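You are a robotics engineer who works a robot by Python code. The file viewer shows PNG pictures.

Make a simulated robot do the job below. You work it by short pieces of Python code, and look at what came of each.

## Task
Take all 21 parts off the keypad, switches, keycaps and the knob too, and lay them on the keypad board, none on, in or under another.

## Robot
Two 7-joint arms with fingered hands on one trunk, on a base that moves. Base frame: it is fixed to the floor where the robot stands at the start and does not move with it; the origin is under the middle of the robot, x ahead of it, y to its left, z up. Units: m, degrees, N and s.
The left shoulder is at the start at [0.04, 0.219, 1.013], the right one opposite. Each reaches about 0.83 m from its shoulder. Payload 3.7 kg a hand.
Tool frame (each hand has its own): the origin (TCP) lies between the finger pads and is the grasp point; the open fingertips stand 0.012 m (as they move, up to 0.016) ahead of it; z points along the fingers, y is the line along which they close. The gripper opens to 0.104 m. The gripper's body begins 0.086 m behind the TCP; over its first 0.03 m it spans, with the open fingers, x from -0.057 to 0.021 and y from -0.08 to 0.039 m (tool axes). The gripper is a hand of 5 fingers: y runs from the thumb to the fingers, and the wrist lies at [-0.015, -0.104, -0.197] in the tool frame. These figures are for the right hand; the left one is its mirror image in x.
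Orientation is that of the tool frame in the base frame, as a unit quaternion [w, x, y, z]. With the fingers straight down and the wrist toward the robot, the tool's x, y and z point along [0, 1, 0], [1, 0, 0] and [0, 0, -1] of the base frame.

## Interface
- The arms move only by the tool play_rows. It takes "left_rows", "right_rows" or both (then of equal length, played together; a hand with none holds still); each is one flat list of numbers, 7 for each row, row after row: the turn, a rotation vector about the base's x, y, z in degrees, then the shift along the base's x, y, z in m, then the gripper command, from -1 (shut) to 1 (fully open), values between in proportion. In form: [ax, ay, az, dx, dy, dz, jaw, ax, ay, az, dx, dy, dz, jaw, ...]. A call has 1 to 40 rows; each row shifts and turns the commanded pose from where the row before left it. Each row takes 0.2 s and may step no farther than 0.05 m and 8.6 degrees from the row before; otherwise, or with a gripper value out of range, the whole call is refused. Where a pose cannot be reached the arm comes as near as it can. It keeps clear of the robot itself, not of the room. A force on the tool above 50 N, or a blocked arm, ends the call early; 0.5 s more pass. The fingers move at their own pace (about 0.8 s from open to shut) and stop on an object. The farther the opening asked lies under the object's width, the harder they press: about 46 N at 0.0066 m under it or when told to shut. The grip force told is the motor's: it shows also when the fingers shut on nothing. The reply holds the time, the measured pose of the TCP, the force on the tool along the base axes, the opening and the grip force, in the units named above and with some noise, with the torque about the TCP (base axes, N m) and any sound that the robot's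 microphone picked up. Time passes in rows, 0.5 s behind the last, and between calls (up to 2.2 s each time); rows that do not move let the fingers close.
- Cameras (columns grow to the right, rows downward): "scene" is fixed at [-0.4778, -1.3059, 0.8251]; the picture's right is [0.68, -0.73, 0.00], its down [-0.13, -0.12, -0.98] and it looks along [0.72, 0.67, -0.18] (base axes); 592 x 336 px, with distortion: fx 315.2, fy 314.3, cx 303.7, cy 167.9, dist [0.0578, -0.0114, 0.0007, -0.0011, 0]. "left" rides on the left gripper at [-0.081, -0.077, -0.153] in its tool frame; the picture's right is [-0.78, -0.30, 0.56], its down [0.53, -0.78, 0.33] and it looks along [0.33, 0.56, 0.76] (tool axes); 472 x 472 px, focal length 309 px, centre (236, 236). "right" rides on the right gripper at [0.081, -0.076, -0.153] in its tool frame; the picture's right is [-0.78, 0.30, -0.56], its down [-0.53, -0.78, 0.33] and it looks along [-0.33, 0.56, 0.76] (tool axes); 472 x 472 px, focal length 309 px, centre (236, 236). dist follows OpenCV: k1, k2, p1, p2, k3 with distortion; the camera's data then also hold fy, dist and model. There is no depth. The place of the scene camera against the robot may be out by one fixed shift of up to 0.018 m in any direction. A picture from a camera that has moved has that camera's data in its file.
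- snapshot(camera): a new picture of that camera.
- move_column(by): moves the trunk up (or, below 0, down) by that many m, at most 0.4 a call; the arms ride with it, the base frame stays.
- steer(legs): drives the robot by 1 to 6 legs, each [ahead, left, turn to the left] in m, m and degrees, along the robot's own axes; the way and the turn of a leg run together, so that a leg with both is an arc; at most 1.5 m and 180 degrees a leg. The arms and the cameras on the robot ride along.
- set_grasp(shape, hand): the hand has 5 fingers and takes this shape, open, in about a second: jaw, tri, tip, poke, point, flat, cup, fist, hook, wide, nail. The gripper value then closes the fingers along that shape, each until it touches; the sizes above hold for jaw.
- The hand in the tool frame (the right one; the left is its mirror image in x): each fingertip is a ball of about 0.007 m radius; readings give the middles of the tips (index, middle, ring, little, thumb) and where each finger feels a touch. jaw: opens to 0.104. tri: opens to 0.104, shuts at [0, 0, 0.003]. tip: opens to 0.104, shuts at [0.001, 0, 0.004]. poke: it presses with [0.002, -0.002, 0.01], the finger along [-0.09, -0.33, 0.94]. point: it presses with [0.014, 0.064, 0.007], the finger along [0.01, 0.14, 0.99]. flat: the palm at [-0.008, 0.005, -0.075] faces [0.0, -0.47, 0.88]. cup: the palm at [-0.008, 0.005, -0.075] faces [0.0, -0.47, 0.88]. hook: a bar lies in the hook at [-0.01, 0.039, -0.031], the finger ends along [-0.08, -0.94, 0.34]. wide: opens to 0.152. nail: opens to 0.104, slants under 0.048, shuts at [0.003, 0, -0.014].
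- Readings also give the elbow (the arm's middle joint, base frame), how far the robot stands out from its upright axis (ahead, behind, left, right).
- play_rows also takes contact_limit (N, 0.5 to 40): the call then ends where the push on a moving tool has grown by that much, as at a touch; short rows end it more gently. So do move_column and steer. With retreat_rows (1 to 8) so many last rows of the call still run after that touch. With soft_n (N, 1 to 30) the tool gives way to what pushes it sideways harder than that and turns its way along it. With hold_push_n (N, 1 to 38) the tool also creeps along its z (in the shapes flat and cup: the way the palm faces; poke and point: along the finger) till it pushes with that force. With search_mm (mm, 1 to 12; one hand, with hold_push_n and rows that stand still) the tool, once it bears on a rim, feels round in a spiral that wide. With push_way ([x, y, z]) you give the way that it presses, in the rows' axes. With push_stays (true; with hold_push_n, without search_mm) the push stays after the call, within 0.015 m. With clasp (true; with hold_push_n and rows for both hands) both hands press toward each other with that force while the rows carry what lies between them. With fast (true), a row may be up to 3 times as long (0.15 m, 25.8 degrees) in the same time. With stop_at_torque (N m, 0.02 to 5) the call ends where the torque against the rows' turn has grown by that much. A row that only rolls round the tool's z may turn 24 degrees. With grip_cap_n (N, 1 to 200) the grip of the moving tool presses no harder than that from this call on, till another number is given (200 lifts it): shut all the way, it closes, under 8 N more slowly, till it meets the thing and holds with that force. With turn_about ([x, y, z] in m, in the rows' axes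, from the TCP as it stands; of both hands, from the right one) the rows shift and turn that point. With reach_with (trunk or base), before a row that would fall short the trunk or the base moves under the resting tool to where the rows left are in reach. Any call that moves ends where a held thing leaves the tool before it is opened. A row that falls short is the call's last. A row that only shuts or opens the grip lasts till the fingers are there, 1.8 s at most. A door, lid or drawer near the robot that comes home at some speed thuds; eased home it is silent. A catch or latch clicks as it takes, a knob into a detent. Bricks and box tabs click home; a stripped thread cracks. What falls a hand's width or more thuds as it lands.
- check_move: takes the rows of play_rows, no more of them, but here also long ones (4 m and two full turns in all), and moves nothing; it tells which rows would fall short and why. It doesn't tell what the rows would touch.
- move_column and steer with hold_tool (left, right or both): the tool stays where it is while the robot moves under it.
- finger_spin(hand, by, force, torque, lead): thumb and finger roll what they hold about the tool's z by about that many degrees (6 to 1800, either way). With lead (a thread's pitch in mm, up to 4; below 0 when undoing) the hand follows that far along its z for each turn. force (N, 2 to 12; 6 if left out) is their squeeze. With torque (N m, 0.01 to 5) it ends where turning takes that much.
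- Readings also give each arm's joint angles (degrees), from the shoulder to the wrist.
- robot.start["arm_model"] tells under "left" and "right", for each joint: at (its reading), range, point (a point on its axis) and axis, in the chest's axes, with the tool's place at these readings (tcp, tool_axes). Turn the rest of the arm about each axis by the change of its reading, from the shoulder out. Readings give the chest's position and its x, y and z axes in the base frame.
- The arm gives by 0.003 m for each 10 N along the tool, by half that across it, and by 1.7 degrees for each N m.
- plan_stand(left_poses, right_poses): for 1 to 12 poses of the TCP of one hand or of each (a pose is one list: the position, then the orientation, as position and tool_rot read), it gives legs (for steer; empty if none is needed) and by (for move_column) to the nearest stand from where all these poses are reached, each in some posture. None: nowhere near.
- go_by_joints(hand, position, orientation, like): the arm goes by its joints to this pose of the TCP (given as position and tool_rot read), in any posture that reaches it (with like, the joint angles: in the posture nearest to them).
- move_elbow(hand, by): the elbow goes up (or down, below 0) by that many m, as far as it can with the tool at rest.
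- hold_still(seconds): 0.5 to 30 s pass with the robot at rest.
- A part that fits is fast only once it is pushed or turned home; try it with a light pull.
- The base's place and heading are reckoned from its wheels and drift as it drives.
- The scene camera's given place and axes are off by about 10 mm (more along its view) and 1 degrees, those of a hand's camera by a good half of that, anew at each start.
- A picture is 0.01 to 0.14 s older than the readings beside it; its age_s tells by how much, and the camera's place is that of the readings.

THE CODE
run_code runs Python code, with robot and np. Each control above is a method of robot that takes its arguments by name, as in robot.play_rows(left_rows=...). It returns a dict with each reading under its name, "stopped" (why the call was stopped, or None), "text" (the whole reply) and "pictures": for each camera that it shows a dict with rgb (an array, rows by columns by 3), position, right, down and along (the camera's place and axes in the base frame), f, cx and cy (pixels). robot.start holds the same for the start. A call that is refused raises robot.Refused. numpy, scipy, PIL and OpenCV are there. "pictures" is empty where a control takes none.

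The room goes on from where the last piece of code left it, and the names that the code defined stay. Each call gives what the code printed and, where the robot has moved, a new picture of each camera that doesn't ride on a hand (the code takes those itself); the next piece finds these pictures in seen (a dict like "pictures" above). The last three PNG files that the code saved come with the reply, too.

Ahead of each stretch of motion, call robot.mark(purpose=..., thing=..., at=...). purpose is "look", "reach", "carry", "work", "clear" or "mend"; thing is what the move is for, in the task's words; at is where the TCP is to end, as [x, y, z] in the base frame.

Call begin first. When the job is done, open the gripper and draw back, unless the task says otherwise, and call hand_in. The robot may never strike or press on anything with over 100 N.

Request:
begin()

```text
The code runs in /workdir/runs/start0.
t: 0.0
left_position: [0.4777, -0.0685, 1.1137]
left_tool_rot: [-0.001, 0.707, 0.707, -0.001]
left_force: [-0.1, -0.3, 0.3]
left_moment: [0.02, -0.03, -0.01]
left_grip_width: 0.1035
left_finger_force: 0.0
left_shape: jaw
left_fingertips: [[-0.0055, 0.0581, 0.0027], [0.0103, 0.0591, 0.0042], [0.0276, 0.0609, 0.0005], [0.0432, 0.0572, -0.0189], [0.0, -0.0589, 0.0019]]
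left_joint angles: [120.3, 0.5, -71.9, 70.3, 77.3, -104.5, 67.1]
left_elbow: [0.311, 0.2036, 1.1776]
right_position: [0.3566, -0.3391, 1.0541]
right_tool_rot: [-0.001, 0.707, 0.708, 0.001]
right_force: [-0.4, 1.2, -0.4]
right_moment: [-0.01, 0.0, 0.04]
right_grip_width: 0.1039
right_finger_force: 0.0
right_shape: jaw
right_fingertips: [[0.0057, 0.0574, 0.0033], [-0.0113, 0.0581, 0.004], [-0.0279, 0.0589, -0.0005], [-0.0436, 0.0563, -0.0192], [0.0, -0.0589, 0.0023]]
right_joint angles: [88.6, 69.9, -31.0, 118.6, -90.7, 115.4, -138.1]
right_elbow: [0.1586, -0.5132, 1.0265]
trunk travel left (down, up): [-0.25, 0.221]
robot x, y, heading: [-0.0017, 0.0004, -0.1]
stands out: [0.554, 0.419, 0.277, 0.592]
chest position: [0.0012, -0.0024, 1.0129]
chest axes: [[1.0, 0.0, -0.0011], [0.0, 1.0, 0.0021], [0.0011, -0.0021, 1.0]]
at 0 s; pictures: scene
```

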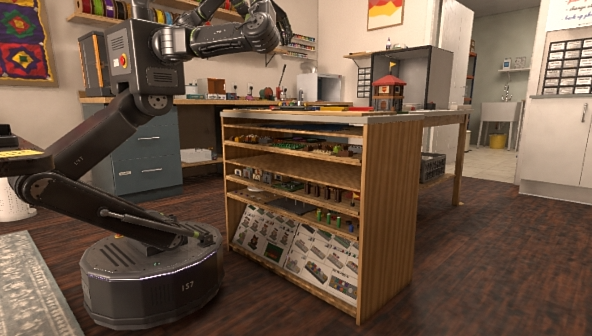

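```python
from PIL import Image
import cv2, json
print(robot.start.keys())
print(robot.start['arm_model'])
pics={}
for c in ['left','right','scene']:
    r=robot.snapshot(camera=c)
    p=r['pictures'][c]; pics[c]=p
    print(c,{k:v for k,v in p.items() if k!='rgb'})
    Image.fromarray(p['rgb']).resize((p['rgb'].shape[1]*2,p['rgb'].shape[0]*2),Image.LANCZOS).save(c+'.png')
print(r['text'])
```

```text
dict_keys(['stopped', 'text', 't', 'left_position', 'left_tool_rot', 'left_force', 'left_moment', 'left_grip_width', 'left_finger_force', 'left_shape', 'left_fingertips', 'left_joint angles', 'left_elbow', 'right_position', 'right_tool_rot', 'right_force', 'right_moment', 'right_grip_width', 'right_finger_force', 'right_shape', 'right_fingertips', 'right_joint angles', 'right_elbow', 'trunk travel left (down, up)', 'robot x, y, heading', 'stands out', 'chest position', 'chest axes', 'pictures', 'arm_model'])
{'left': {'at': [120.33, 0.51, -71.88, 70.26, 77.29, -104.48, 67.11], 'range': [[-66.0, 170.0], [-23.0, 147.0], [-147.0, 147.0], [2.0, 144.0], [-164.0, 164.0], [-115.0, 115.0], [-172.0, 172.0]], 'point': [[0.0389, 0.1527, 0.0003], [0.0389, 0.2212, 0.0002], [0.121, 0.2222, 0.0483], [0.3095, 0.2054, 0.1661], [0.3408, 0.1285, 0.214], [0.3707, -0.0488, 0.2995], [0.4039, -0.0489, 0.2556]], 'axis': [[0.0, -1.0, 0.0021], [-0.506, 0.0018, 0.8626], [-0.8625, -0.0099, -0.5059], [0.4832, -0.3128, -0.8177], [-0.15, 0.8906, -0.4293], [-0.7351, -0.3908, -0.5539], [-0.6026, 0.0024, 0.798]], 'slides': [False, False, False, False, False, False, False], 'tcp': [0.4754, -0.0644, 0.1024], 'tool_axes': [[-0.0002, 1.0, -0.0032], [1.0, 0.0002, 0.001], [0.001, -0.0032, -1.0]]}, 'right': {'at': [88.55, 69.92, -30.96, 118.56, -90.7, 115.36, -138.1], 'range': [[-66.0, 170.0], [-23.0, 147.0], [-147.0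, 147.0], [2.0, 144.0], [-164.0, 164.0], [-115.0, 115.0], [-172.0, 172.0]], 'point': [[0.0389, -0.1485, 0.0009], [0.0389, -0.217, 0.0011], [0.0716, -0.3064, 0.0005], [0.1579, -0.5114, 0.016], [0.1948, -0.4694, 0.0938], [0.2502, -0.3489, 0.2422], [0.2834, -0.349, 0.1983]], 'axis': [[0.0, -1.0, 0.0021], [-0.0242, -0.0021, -0.9997], [0.3432, -0.9392, -0.0064], [-0.7928, -0.2933, 0.5343], [0.2784, 0.6056, 0.7455], [-0.5325, 0.7432, -0.405], [0.603, -0.0026, -0.7977]], 'slides': [False, False, False, False, False, False, False], 'tcp': [0.355, -0.3345, 0.0451], 'tool_axes': [[0.0003, 1.0, -0.003], [1.0, -0.0003, 0.0015], [0.0015, -0.003, -1.0]]}}
left {'position': array([ 0.401 , -0.1509,  1.2638]), 'right': array([-0.2962, -0.7762, -0.5566]), 'down': array([-0.7779,  0.5342, -0.331 ]), 'along': array([ 0.5542,  0.3348, -0.762 ]), 'f': 309.4, 'cx': 236.0, 'cy': 236.0, 'age_s': 0.034}
right {'position': array([ 0.2801, -0.2573,  1.2072]), 'right': array([ 0.2968, -0.7769,  0.5553]), 'down': array([-0.7773, -0.5343, -0.3322]), 'along': array([ 0.5548, -0.333 , -0.7624]), 'f': 309.4, 'cx': 236.0, 'cy': 236.0, 'age_s': 0.026}
scene {'position': array([-0.4778, -1.3059,  0.8251]), 'right': array([ 0.6809, -0.7324,  0.    ]), 'down': array([-0.1317, -0.1224, -0.9837]), 'along': array([ 0.7204,  0.6698, -0.1798]), 'f': 315.2, 'cx': 303.7, 'cy': 167.9, 'fy': 314.3, 'dist': array([ 0.0578, -0.0114,  0.0007, -0.0011,  0.    ]), 'model': 'radial', 'age_s': 0.119}
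taken
at 0 s; pictures: left.png, right.png, scene.png
```

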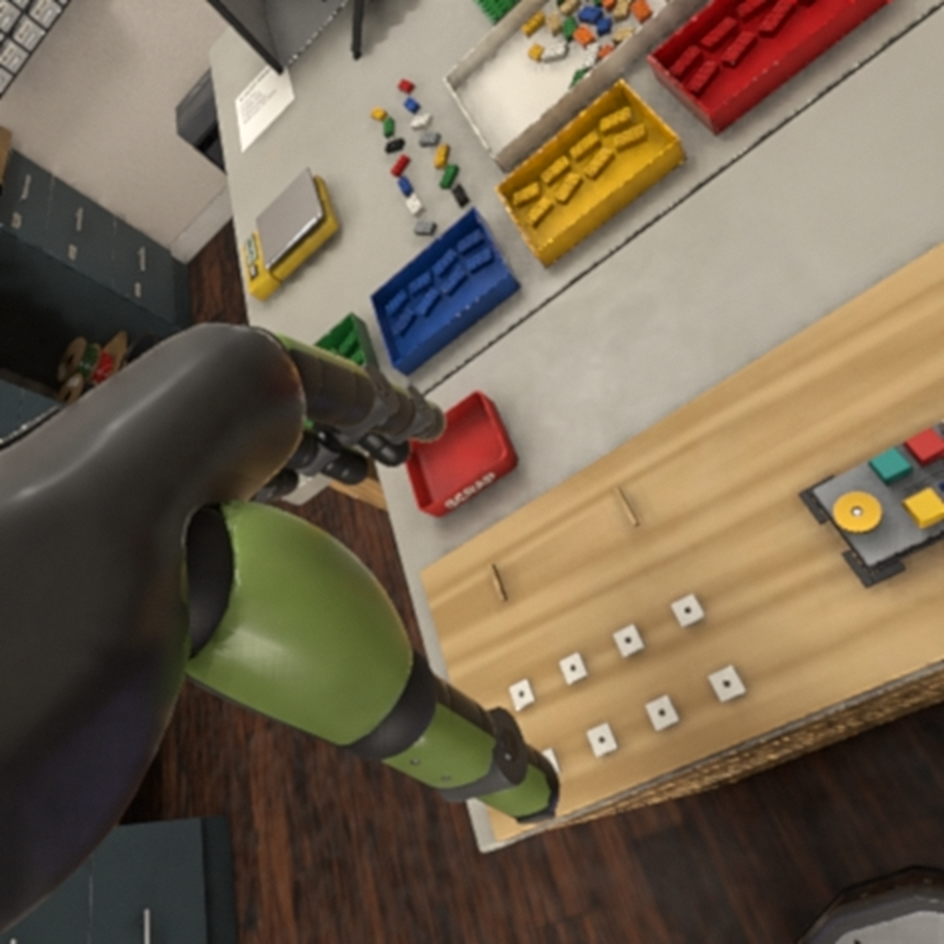

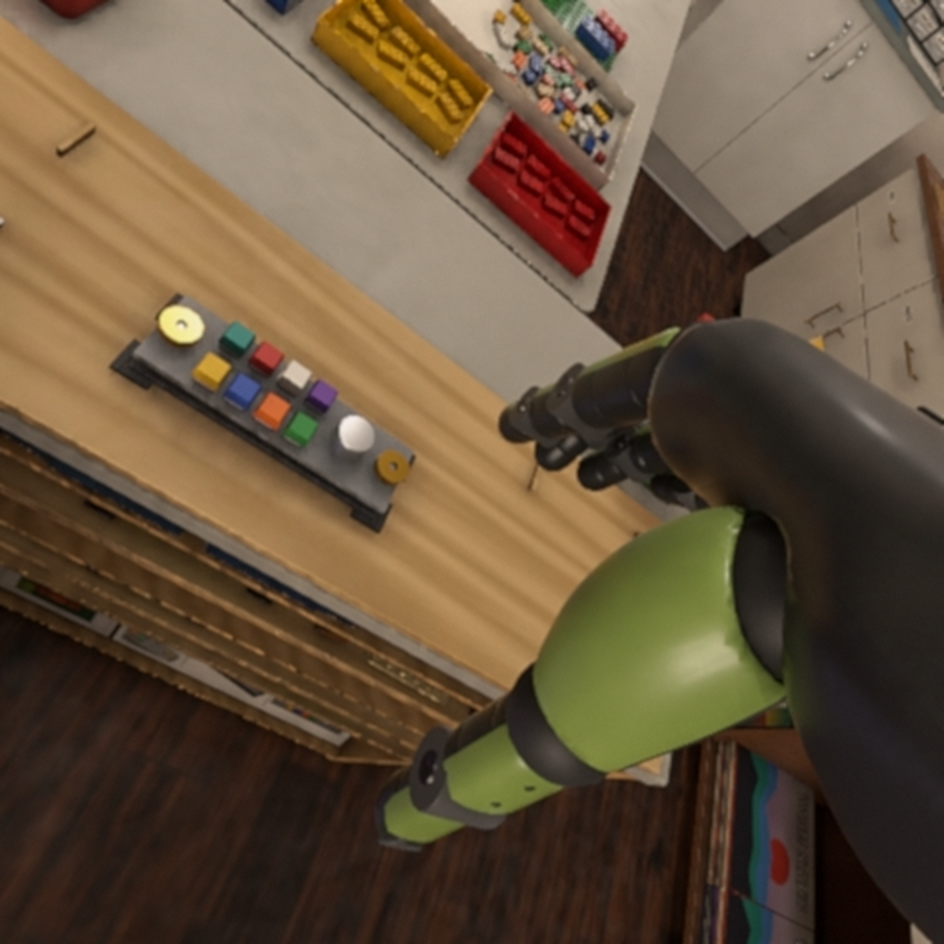

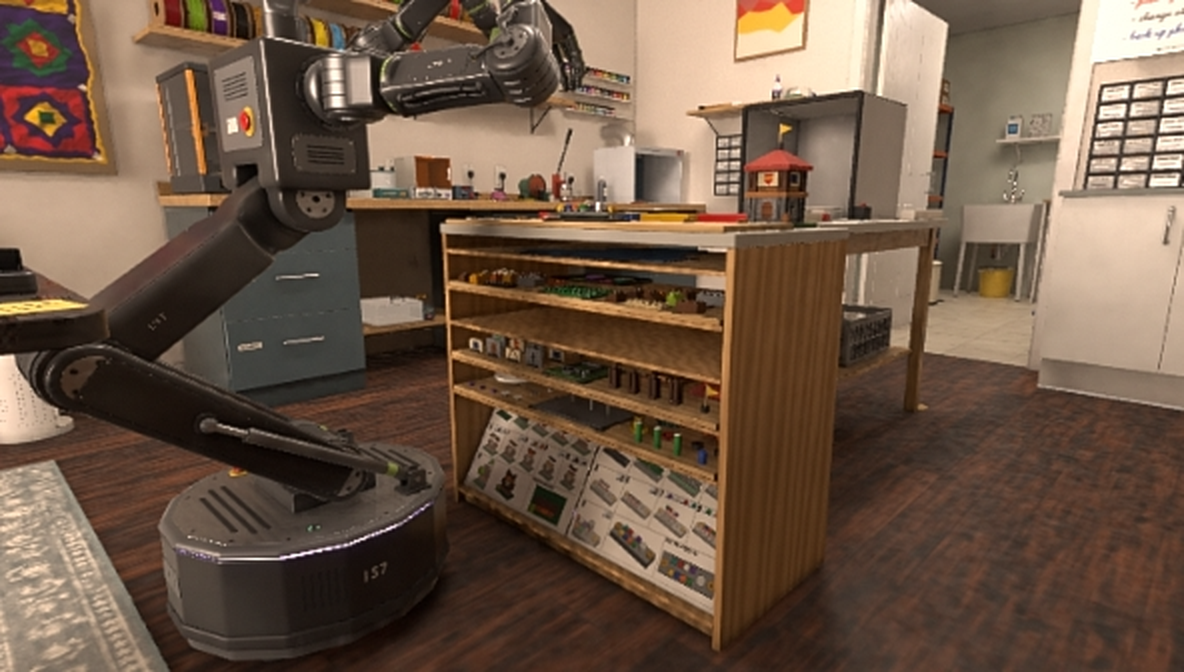

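```python
def crop(p,x0,y0,x1,y1,s,name):
    im=Image.fromarray(p['rgb']).crop((x0,y0,x1,y1)).resize((int((x1-x0)*s),int((y1-y0)*s)),Image.BICUBIC)
    im.save(name)
def multi(cam,n=6):
    ps=[robot.snapshot(camera=cam)['pictures'][cam] for i in range(n)]
    p=dict(ps[0]); p['rgb']=np.mean([q['rgb'].astype(float) for q in ps],0).round().astype(np.uint8)
    for k in ['position','right','down','along']: p[k]=np.mean([q[k] for q in ps],0)
    return p
L0=multi('left');R0=multi('right');S0=multi('scene')
crop(R0,45,130,225,280,6,'a.png')
crop(L0,200,180,472,440,4,'b.png')
crop(S0,210,70,440,135,6,'c.png')
```

```text
at 0 s; pictures: a.png, b.png, c.png
```

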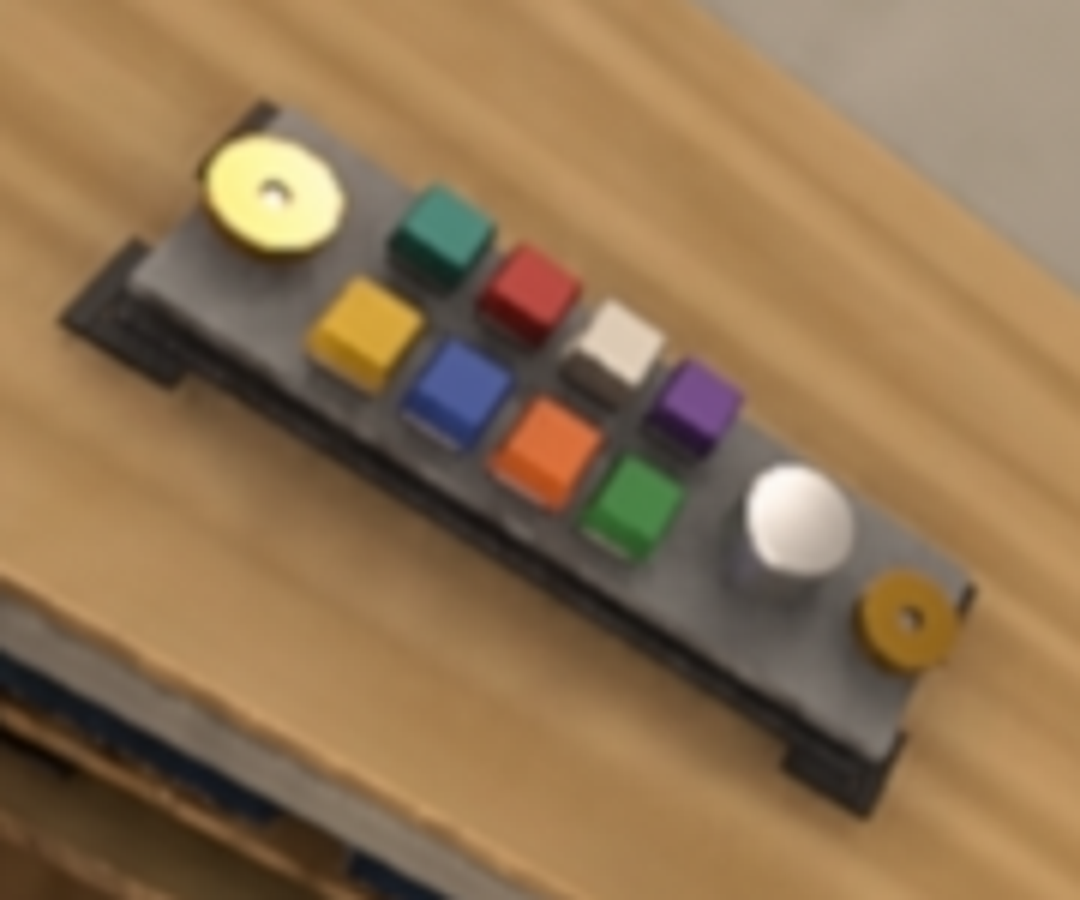

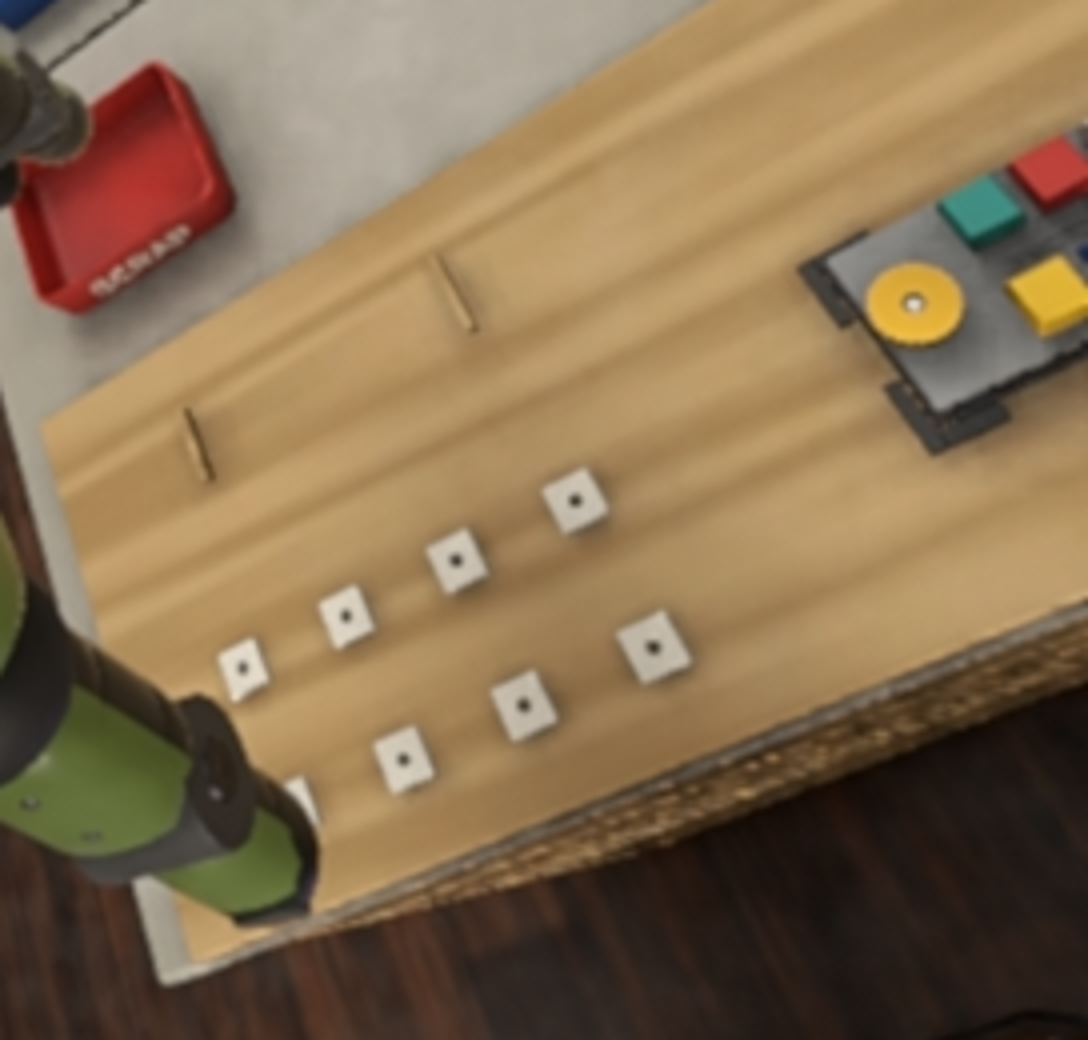

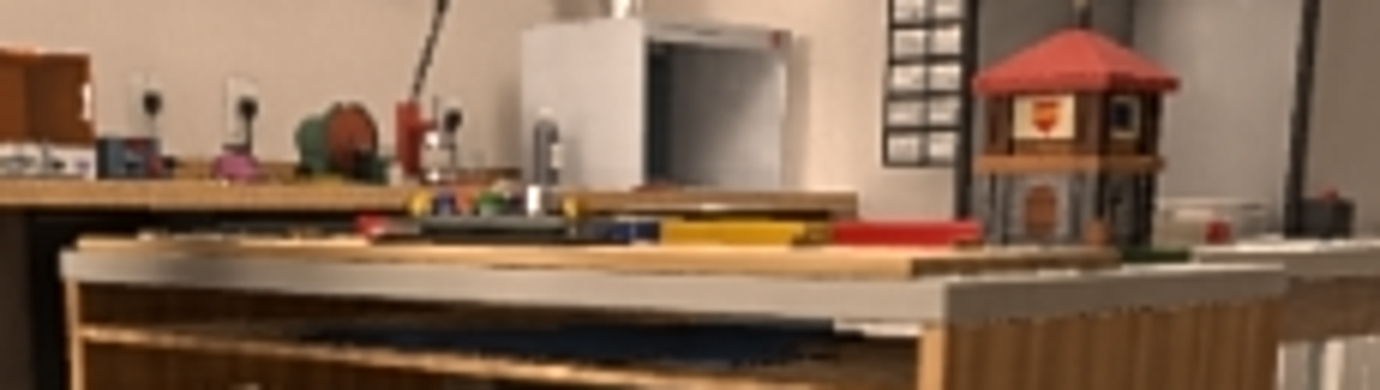

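```python
np.set_printoptions(precision=4,suppress=True)
def ray(p,u,v):
    # u,v in continuous coords (pixel edge origin)
    d=p['along']+p['right']*(u-p['cx'])/p['f']+p['down']*(v-p['cy'])/p.get('fy',p['f'])
    return np.array(p['position']),d/np.linalg.norm(d)
def tri(*obs):
    A=np.zeros((3,3));b=np.zeros(3);rs=[ray(*o) for o in obs]
    for o,d in rs:
        M=np.eye(3)-np.outer(d,d);A+=M;b+=M@o
    X=np.linalg.solve(A,b)
    return X,[round(float(np.linalg.norm(np.cross(X-o,d))),4) for o,d in rs]
def onz(p,u,v,z):
    o,d=ray(p,u,v);return o+d*(z-o[2])/d[2]
def proj(p,X):
    X=np.asarray(X,float)-p['position']
    z=X@p['along'];return np.stack([p['cx']+p['f']*(X@p['right'])/z,p['cy']+p.get('fy',p['f'])*(X@p['down'])/z],-1)
a=lambda x,y:(R0,45+x/6,130+y/6)
b=lambda x,y:(L0,200+x/4,180+y/4)
print('nut',tri(a(275,193),b(914,302)))
print('teal',tri(a(445,225),b(982,205)))
print('yellow',tri(a(369,320),b(1052,290)))
print('red',tri(a(533,284),b(1053,168)))
print('foot',tri(a(60,320),b(935,453)))
print('plate',tri(a(130,282),b(940,412)))
print('plate2',tri(a(283,108),b(825,260)))
print('dowel',tri((R0,94/2,129/2),b(438,255)),tri((R0,58/2,153/2),b(475,330)))
def rect(p,z,x0,x1,y0,y1,res=0.0005):
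    xs=np.arange(x1,x0,-res);ys=np.arange(y1,y0,-res)
    X,Y=np.meshgrid(xs,ys,indexing='ij')
    uv=proj(p,np.stack([X,Y,np.full_like(X,z)],-1))-0.5
    return cv2.remap(p['rgb'],uv[...,0].astype(np.float32),uv[...,1].astype(np.float32),cv2.INTER_CUBIC)
```

```text
nut (array([ 0.5246, -0.1941,  0.8252]), [0.0016, 0.0016])
teal (array([ 0.5398, -0.2256,  0.8297]), [0.0018, 0.0018])
yellow (array([ 0.508 , -0.225 ,  0.8293]), [0.0016, 0.0016])
red (array([ 0.5402, -0.2476,  0.8285]), [0.0012, 0.0012])
foot (array([ 0.4874, -0.1739,  0.7945]), [0.0024, 0.0024])
plate (array([ 0.4949, -0.1818,  0.8108]), [0.0017, 0.0017])
plate2 (array([ 0.5545, -0.1816,  0.811 ]), [0.0019, 0.0019])
dowel (array([ 0.637 , -0.0655,  0.8021]), [0.0022, 0.0022]) (array([ 0.6002, -0.0643,  0.8021]), [0.0022, 0.0022])
at 0 s; pictures: none, as the robot has not moved
```

```python
def grid(im,x0,x1,y0,y1,res,step=0.05):
    im=im.copy()
    for x in np.arange(np.ceil(x0/step)*step,x1,step):
        r=int((x1-x)/res);cv2.line(im,(0,r),(12,r),(255,255,255),1);cv2.putText(im,'%.3f'%x,(14,r+4),0,0.4,(255,255,255),1)
    for y in np.arange(np.ceil(y0/step)*step,y1,step):
        c=int((y1-y)/res);cv2.line(im,(c,0),(c,12),(255,255,255),1);cv2.putText(im,'%.3f'%y,(c-20,24),0,0.4,(255,255,255),1)
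    return im
ext=(0.35,0.8,-0.8,0.25);res=0.0008
A=grid(rect(L0,0.792,*ext,res),*ext,res);B=grid(rect(R0,0.792,*ext,res),*ext,res)
Image.fromarray(np.vstack([A,B])).save('a.png')
crop(S0,220,120,370,310,6,'b.png')
```

```text
at 0 s; pictures: a.png, b.png
```

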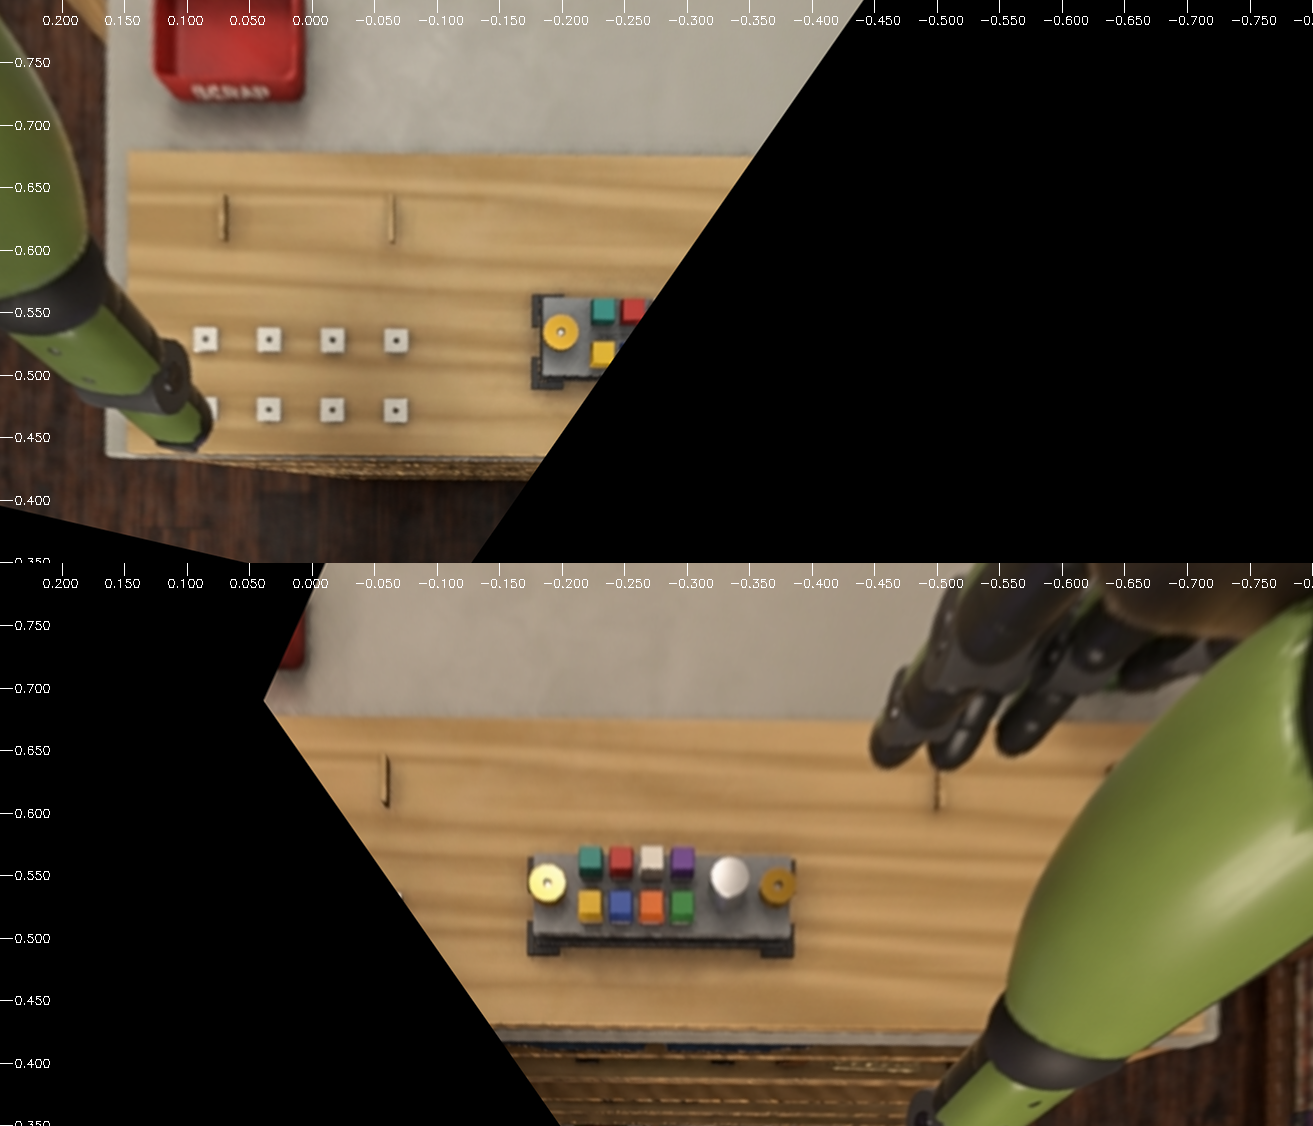

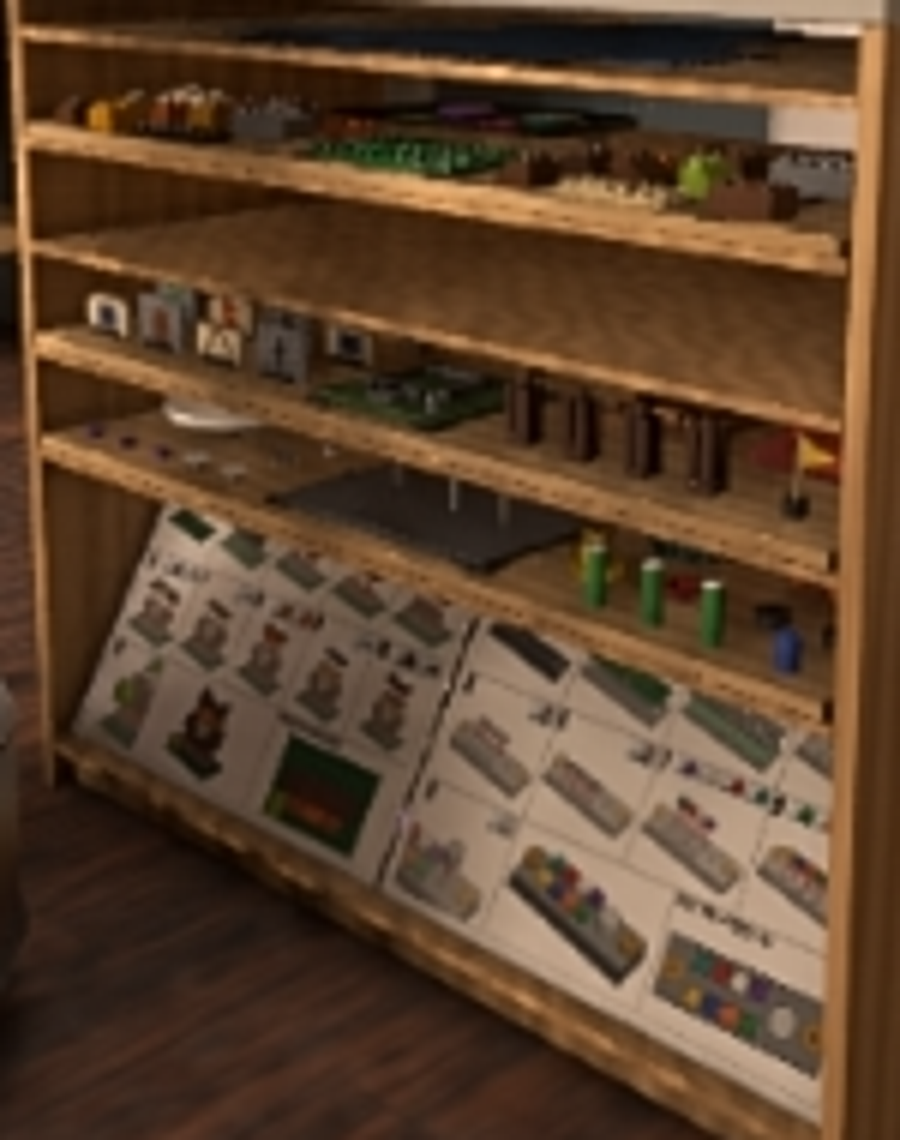

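```python
from scipy.spatial.transform import Rotation as Rot, Slerp
for z in (0.83,0.835,0.84): print(onz(*a(800,518),z))
print(onz(*a(908,618),0.825),onz(*a(275,193),0.825))
ST={'last':robot.start,'jaw':{'left':1.0,'right':1.0}}
def q2R(q): return Rot.from_quat([q[1],q[2],q[3],q[0]])
R_DOWN=Rot.from_matrix(np.array([[0,1,0],[1,0,0],[0,0,-1]]).T)
def Ryaw(d,lean=0,side=0): return Rot.from_euler('z',d,degrees=True)*Rot.from_euler('y',lean,degrees=True)*Rot.from_euler('x',side,degrees=True)*R_DOWN
def pose(h='right',r=None):
    r=r or ST['last'];return np.array(r[h+'_position']),q2R(r[h+'_tool_rot'])
def w2j(w): return float(np.clip(w/0.104*2-1,-1,1))
def show(r,h='right'):
    P,R=pose(h,r)
    print('t',r['t'],h,'P',P,'rot',np.round((R*R_DOWN.inv()).as_rotvec(degrees=True),1),'F',r[h+'_force'],'M',r[h+'_moment'],'w',r[h+'_grip_width'],'ff',r[h+'_finger_force'],'stop:',r['stopped'])
    known=set(robot.start.keys())
    ex={k:v for k,v in r.items() if k not in known}
    if ex: print('   ',ex)
LOG=[]
def do(fn,**k):
    r=getattr(robot,fn)(**k);ST['last']=r;LOG.append((fn,k,{x:y for x,y in r.items() if x!='pictures'}));return r
def mkrows(h,wps,v=0.035,w=7.0,ease=True,n=None,start=None):
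    # wps: list of (P,R or None,jaw or None); rounded polyline, eased speed
    P0,R0_=start or pose(h);j0=ST['jaw'][h]
    Ps=[P0];Rs=[R0_];Js=[j0]
    for P,R,j in wps:
        Ps.append(np.array(P,float));Rs.append(R if R is not None else Rs[-1]);Js.append(j if j is not None else Js[-1])
    seg=[max(np.linalg.norm(Ps[i+1]-Ps[i])/v,np.degrees((Rs[i+1]*Rs[i].inv()).magnitude())/w,1e-6) for i in range(len(wps))]
    S=np.r_[0,np.cumsum(seg)]
    if n is None: n=max(1,int(np.ceil(S[-1]*(1.3 if ease else 1)+(0.5 if ease else -1e-6))))
    t=np.linspace(0,1,n+1)
    if ease: t=0.45*t+0.55*(3*t**2-2*t**3)
    s=np.clip(t*S[-1],0,S[-1])
    PP=np.stack([np.interp(s,S,np.array(Ps)[:,k]) for k in range(3)],1)
    RR=Slerp(S,Rot.concatenate(Rs))(s);JJ=np.interp(s,S,Js)
    rows=[]
    for i in range(n):
        rows+=list((RR[i+1]*RR[i].inv()).as_rotvec(degrees=True))+list(PP[i+1]-PP[i])+[JJ[i+1]]
    return [float(x) for x in rows]
def play(h,rows,quiet=False,**k):
    r=do('play_rows',**{h+'_rows':rows},**k);ST['jaw'][h]=rows[-1]
    if not quiet: show(r,h)
    return r
def go(h,wps,v=0.035,w=7.0,ease=True,n=None,quiet=False,**k):
    return play(h,mkrows(h,wps,v,w,ease,n),quiet=quiet,**k)
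VIEWS={}
def look(name,cam='right',n=6):
    rs=[robot.snapshot(camera=cam) for i in range(n)]
    ps=[r['pictures'][cam] for r in rs]
    p=dict(ps[0]); p['rgb']=np.mean([q['rgb'].astype(float) for q in ps],0).round().astype(np.uint8)
    for k in ['position','right','down','along']: p[k]=np.mean([q[k] for q in ps],0)
    p['cam']=cam;p['reading']=ST['last'];VIEWS[name]=p
    return p
def full(p,name,s=2): crop(p,0,0,p['rgb'].shape[1],p['rgb'].shape[0],s,name)
R0['cam']='right';L0['cam']='left';VIEWS['R0']=R0;VIEWS['L0']=L0
robot.mark(purpose='reach',thing='knob',at=[0.525,-0.325,0.83])
r=do('set_grasp',shape='tip',hand='right');print(r['text'])
r=go('right',[([0.48,-0.325,0.93],R_DOWN,w2j(0.05))]);print(r['right_fingertips'],r['right_joint angles'])
p=look('R1');full(p,'a.png')
```

```text
[ 0.5252 -0.3262  0.83  ]
[ 0.5219 -0.3253  0.835 ]
[ 0.5187 -0.3243  0.84  ]
[ 0.5214 -0.3623  0.825 ] [ 0.5235 -0.1929  0.825 ]
t: 0.9
left_position: [0.4774, -0.0682, 1.1136]
left_tool_rot: [-0.001, 0.707, 0.707, -0.001]
left_force: [0.3, 0.5, -0.2]
left_moment: [0.0, 0.0, -0.02]
left_grip_width: 0.1035
left_finger_force: 0.0
left_shape: jaw
left_fingertips: [[-0.0055, 0.0581, 0.0027], [0.0103, 0.0591, 0.0042], [0.0276, 0.0609, 0.0005], [0.0432, 0.0572, -0.0189], [0.0, -0.0589, 0.0019]]
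left_joint angles: [120.3, 0.5, -71.9, 70.3, 77.3, -104.5, 67.1]
left_elbow: [0.311, 0.2036, 1.1776]
right_position: [0.3565, -0.3392, 1.0544]
right_tool_rot: [-0.001, 0.707, 0.708, 0.0]
right_force: [0.6, 0.0, 0.2]
right_moment: [0.01, -0.01, 0.01]
right_grip_width: 0.1031
right_finger_force: 0.0
right_shape: tip
right_fingertips: [[0.0016, 0.0579, 0.002], [-0.009, -0.0034, -0.0435], [-0.0253, -0.0079, -0.0516], [-0.0372, -0.0092, -0.0549], [0.0, -0.0589, 0.0023]]
right_joint angles: [88.6, 69.9, -31.0, 118.4, -90.7, 115.5, -138.1]
right_elbow: [0.1575, -0.5138, 1.0255]
trunk travel left (down, up): [-0.25, 0.221]
robot x, y, heading: [-0.0017, 0.0004, -0.1]
stands out: [0.554, 0.419, 0.277, 0.592]
chest position: [0.0011, -0.0024, 1.0129]
chest axes: [[1.0, 0.0, -0.001], [0.0, 1.0, 0.0021], [0.001, -0.0021, 1.0]]
t 3.8 right P [ 0.4795 -0.3239  0.9328] rot [0.1 0.1 0.1] F [-0.3, -0.3, 0.1] M [0.02, 0.01, 0.0] w 0.0484 ff 0.1 stop: None
    {"right joints allow a turn about the tool's z of": [160.0, -20.0]}
[[0.0002, 0.0322, 0.0045], [-0.0094, -0.0038, -0.0475], [-0.0252, -0.0066, -0.0545], [-0.0357, -0.0082, -0.0617], [0.0001, -0.0329, 0.0027]] [76.7, 66.8, -49.5, 112.3, -109.1, 90.1, -141.3]
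at 4 s; pictures: scene, a.png
```

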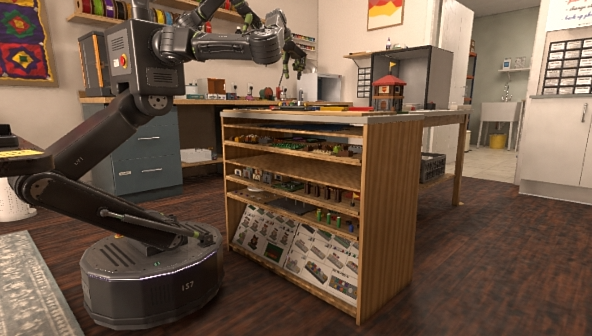

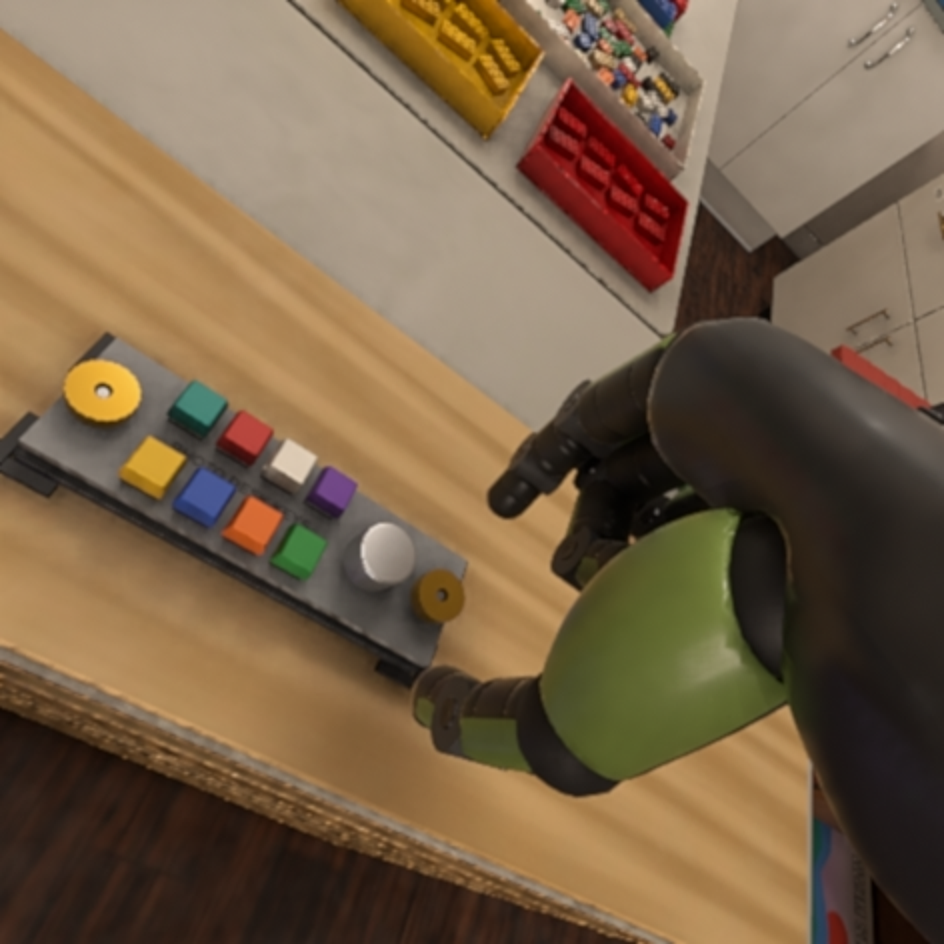

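```python
R1=VIEWS['R1']
print(ST['last']['text'])
def tips(p,h='right'):
    r=p['reading'];P,R=pose(h,r);return P+R.apply(np.array(r[h+'_fingertips']))
def cropm(p,x0,y0,x1,y1,s,name,pts=(),circ=()):
    im=np.array(Image.fromarray(p['rgb']).crop((x0,y0,x1,y1)).resize((int((x1-x0)*s),int((y1-y0)*s)),Image.BICUBIC))
    for X in pts:
        u,v=proj(p,X);cv2.drawMarker(im,(int((u-x0)*s),int((v-y0)*s)),(255,0,255),cv2.MARKER_CROSS,10,1)
    for X,rad in circ:
        u,v=proj(p,X);d=(np.asarray(X)-p['position'])@p['along']
        cv2.circle(im,(int((u-x0)*s),int((v-y0)*s)),int(rad*p['f']/d*s),(0,255,255),1)
    if name: Image.fromarray(im).save(name)
    return im
cropm(R1,0,160,240,360,5,'a.png')
cropm(R1,180,180,330,400,5,'b.png',circ=[(t,0.007) for t in tips(R1)]);
```

```text
t: 3.8
left_position: [0.4777, -0.0685, 1.1137]
left_tool_rot: [-0.001, 0.707, 0.707, -0.001]
left_force: [-0.5, 0.2, 0.8]
left_moment: [0.03, 0.01, 0.0]
left_grip_width: 0.1035
left_finger_force: 0.1
left_shape: jaw
left_fingertips: [[-0.0055, 0.0581, 0.0027], [0.0103, 0.0591, 0.0042], [0.0276, 0.0609, 0.0005], [0.0432, 0.0572, -0.0189], [0.0, -0.0589, 0.0019]]
left_joint angles: [120.5, 0.4, -71.8, 70.0, 77.4, -104.6, 66.9]
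left_elbow: [0.3094, 0.203, 1.1783]
right_position: [0.4795, -0.3239, 0.9328]
right_tool_rot: [-0.001, 0.707, 0.708, 0.0]
right_force: [-0.3, -0.3, 0.1]
right_moment: [0.02, 0.01, 0.0]
right_grip_width: 0.0484
right_finger_force: 0.1
right_shape: tip
right_fingertips: [[0.0002, 0.0322, 0.0045], [-0.0094, -0.0038, -0.0475], [-0.0252, -0.0066, -0.0545], [-0.0357, -0.0082, -0.0617], [0.0001, -0.0329, 0.0027]]
right_joint angles: [76.7, 66.8, -49.5, 112.3, -109.1, 90.1, -141.3]
right_elbow: [0.1774, -0.5065, 0.9935]
right joints allow a turn about the tool's z of: [160.0, -20.0]
trunk travel left (down, up): [-0.25, 0.221]
robot x, y, heading: [-0.0017, 0.0004, -0.1]
stands out: [0.554, 0.419, 0.277, 0.582]
chest position: [0.0027, -0.0022, 1.0108]
chest axes: [[1.0, 0.0, -0.0014], [0.0, 1.0, 0.002], [0.0014, -0.002, 1.0]]
at 4 s; pictures: a.png, b.png
```

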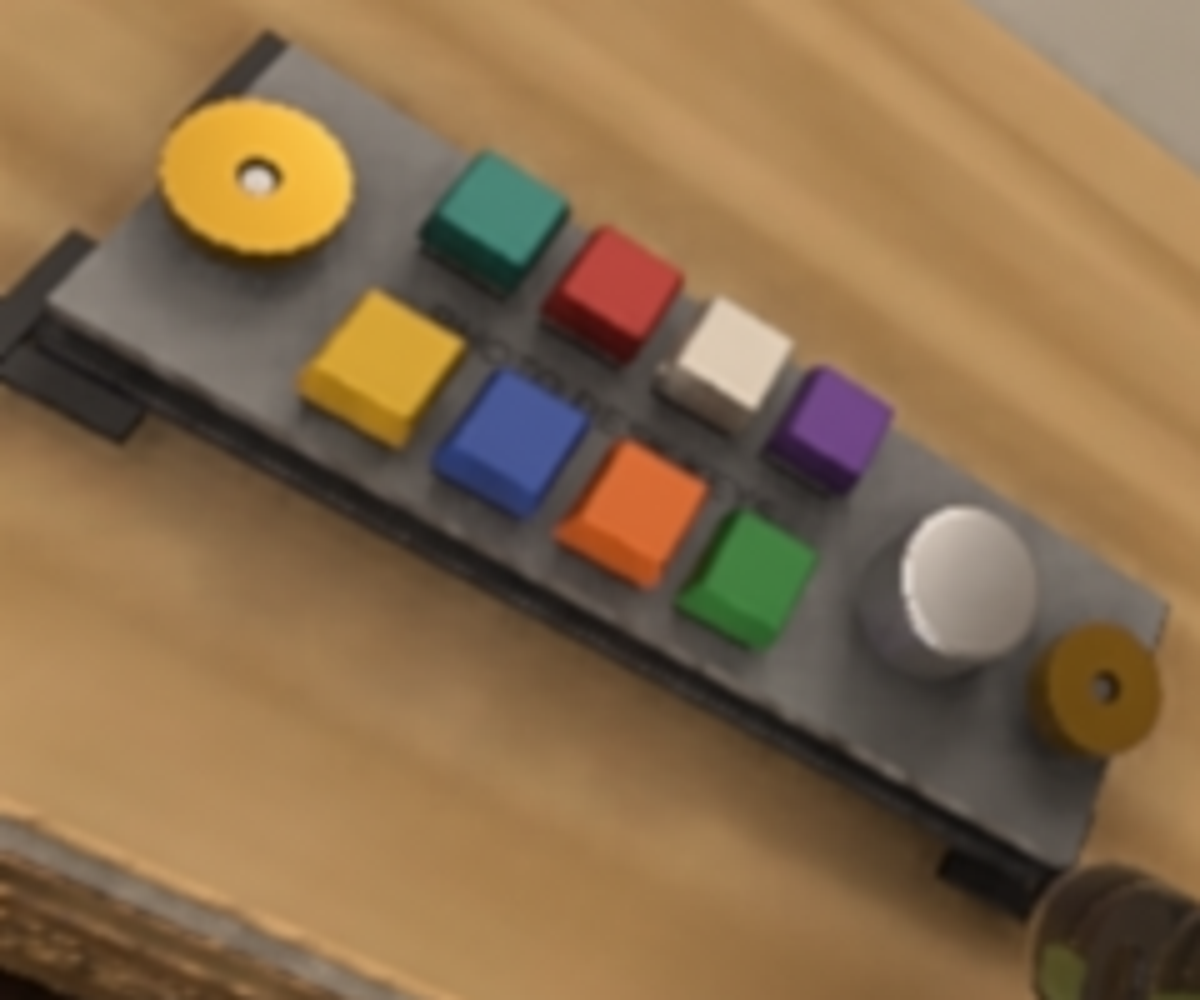

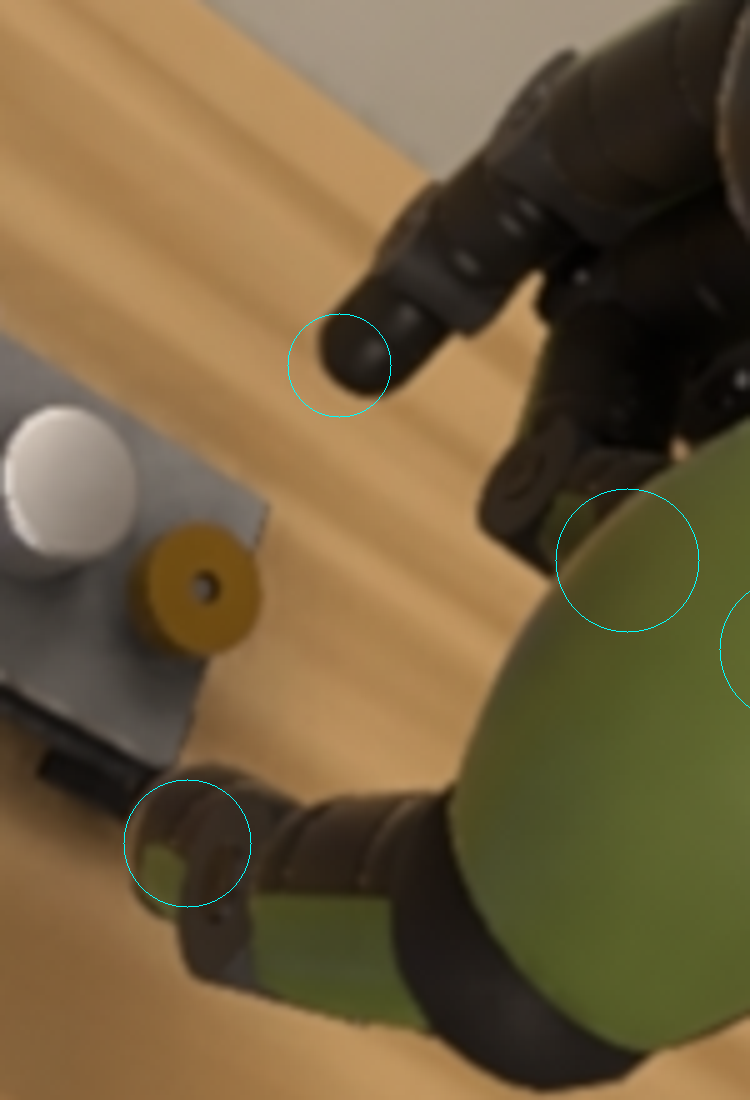

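```python
c=lambda x,y:(R1,x/5,160+y/5)
print('knob',tri(a(800,518),c(968,582)))
print('nutL',tri(a(275,193),c(259,177)))
print('nutR',tri(a(908,618),c(1105,688)))
print('green',tri(a(637,497),c(758,564)))
r=go('right',[([0.523,-0.325,0.872],R_DOWN,w2j(0.042))]);print(r['right_fingertips'],r['right_joint angles'],r['chest position'])
R2=look('R2');full(R2,'a.png')
cropm(R2,0,150,300,400,4,'b.png',circ=[(t,0.007) for t in tips(R2)]);
```

```text
knob (array([ 0.5171, -0.324 ,  0.8426]), [0.0001, 0.0001])
nutL (array([ 0.5213, -0.1936,  0.8285]), [0.0001, 0.0001])
nutR (array([ 0.5169, -0.3606,  0.8329]), [0.0005, 0.0005])
green (array([ 0.5053, -0.2915,  0.8307]), [0.0004, 0.0004])
t 5.0 right P [ 0.5236 -0.3243  0.8728] rot [-0.2 -0.1  0. ] F [-0.1, 0.3, 1.1] M [-0.02, 0.01, 0.0] w 0.0423 ff 0.0 stop: None
    {"right joints allow a turn about the tool's z of": [160.0, -20.0]}
[[-0.0008, 0.0274, 0.004], [-0.0094, -0.0038, -0.0475], [-0.0252, -0.0066, -0.0545], [-0.0365, -0.0074, -0.0608], [0.0004, -0.0296, 0.0032]] [70.4, 63.2, -53.5, 106.0, -116.5, 80.9, -143.2] [0.003, -0.0022, 1.0108]
at 5 s; pictures: scene, a.png, b.png
```

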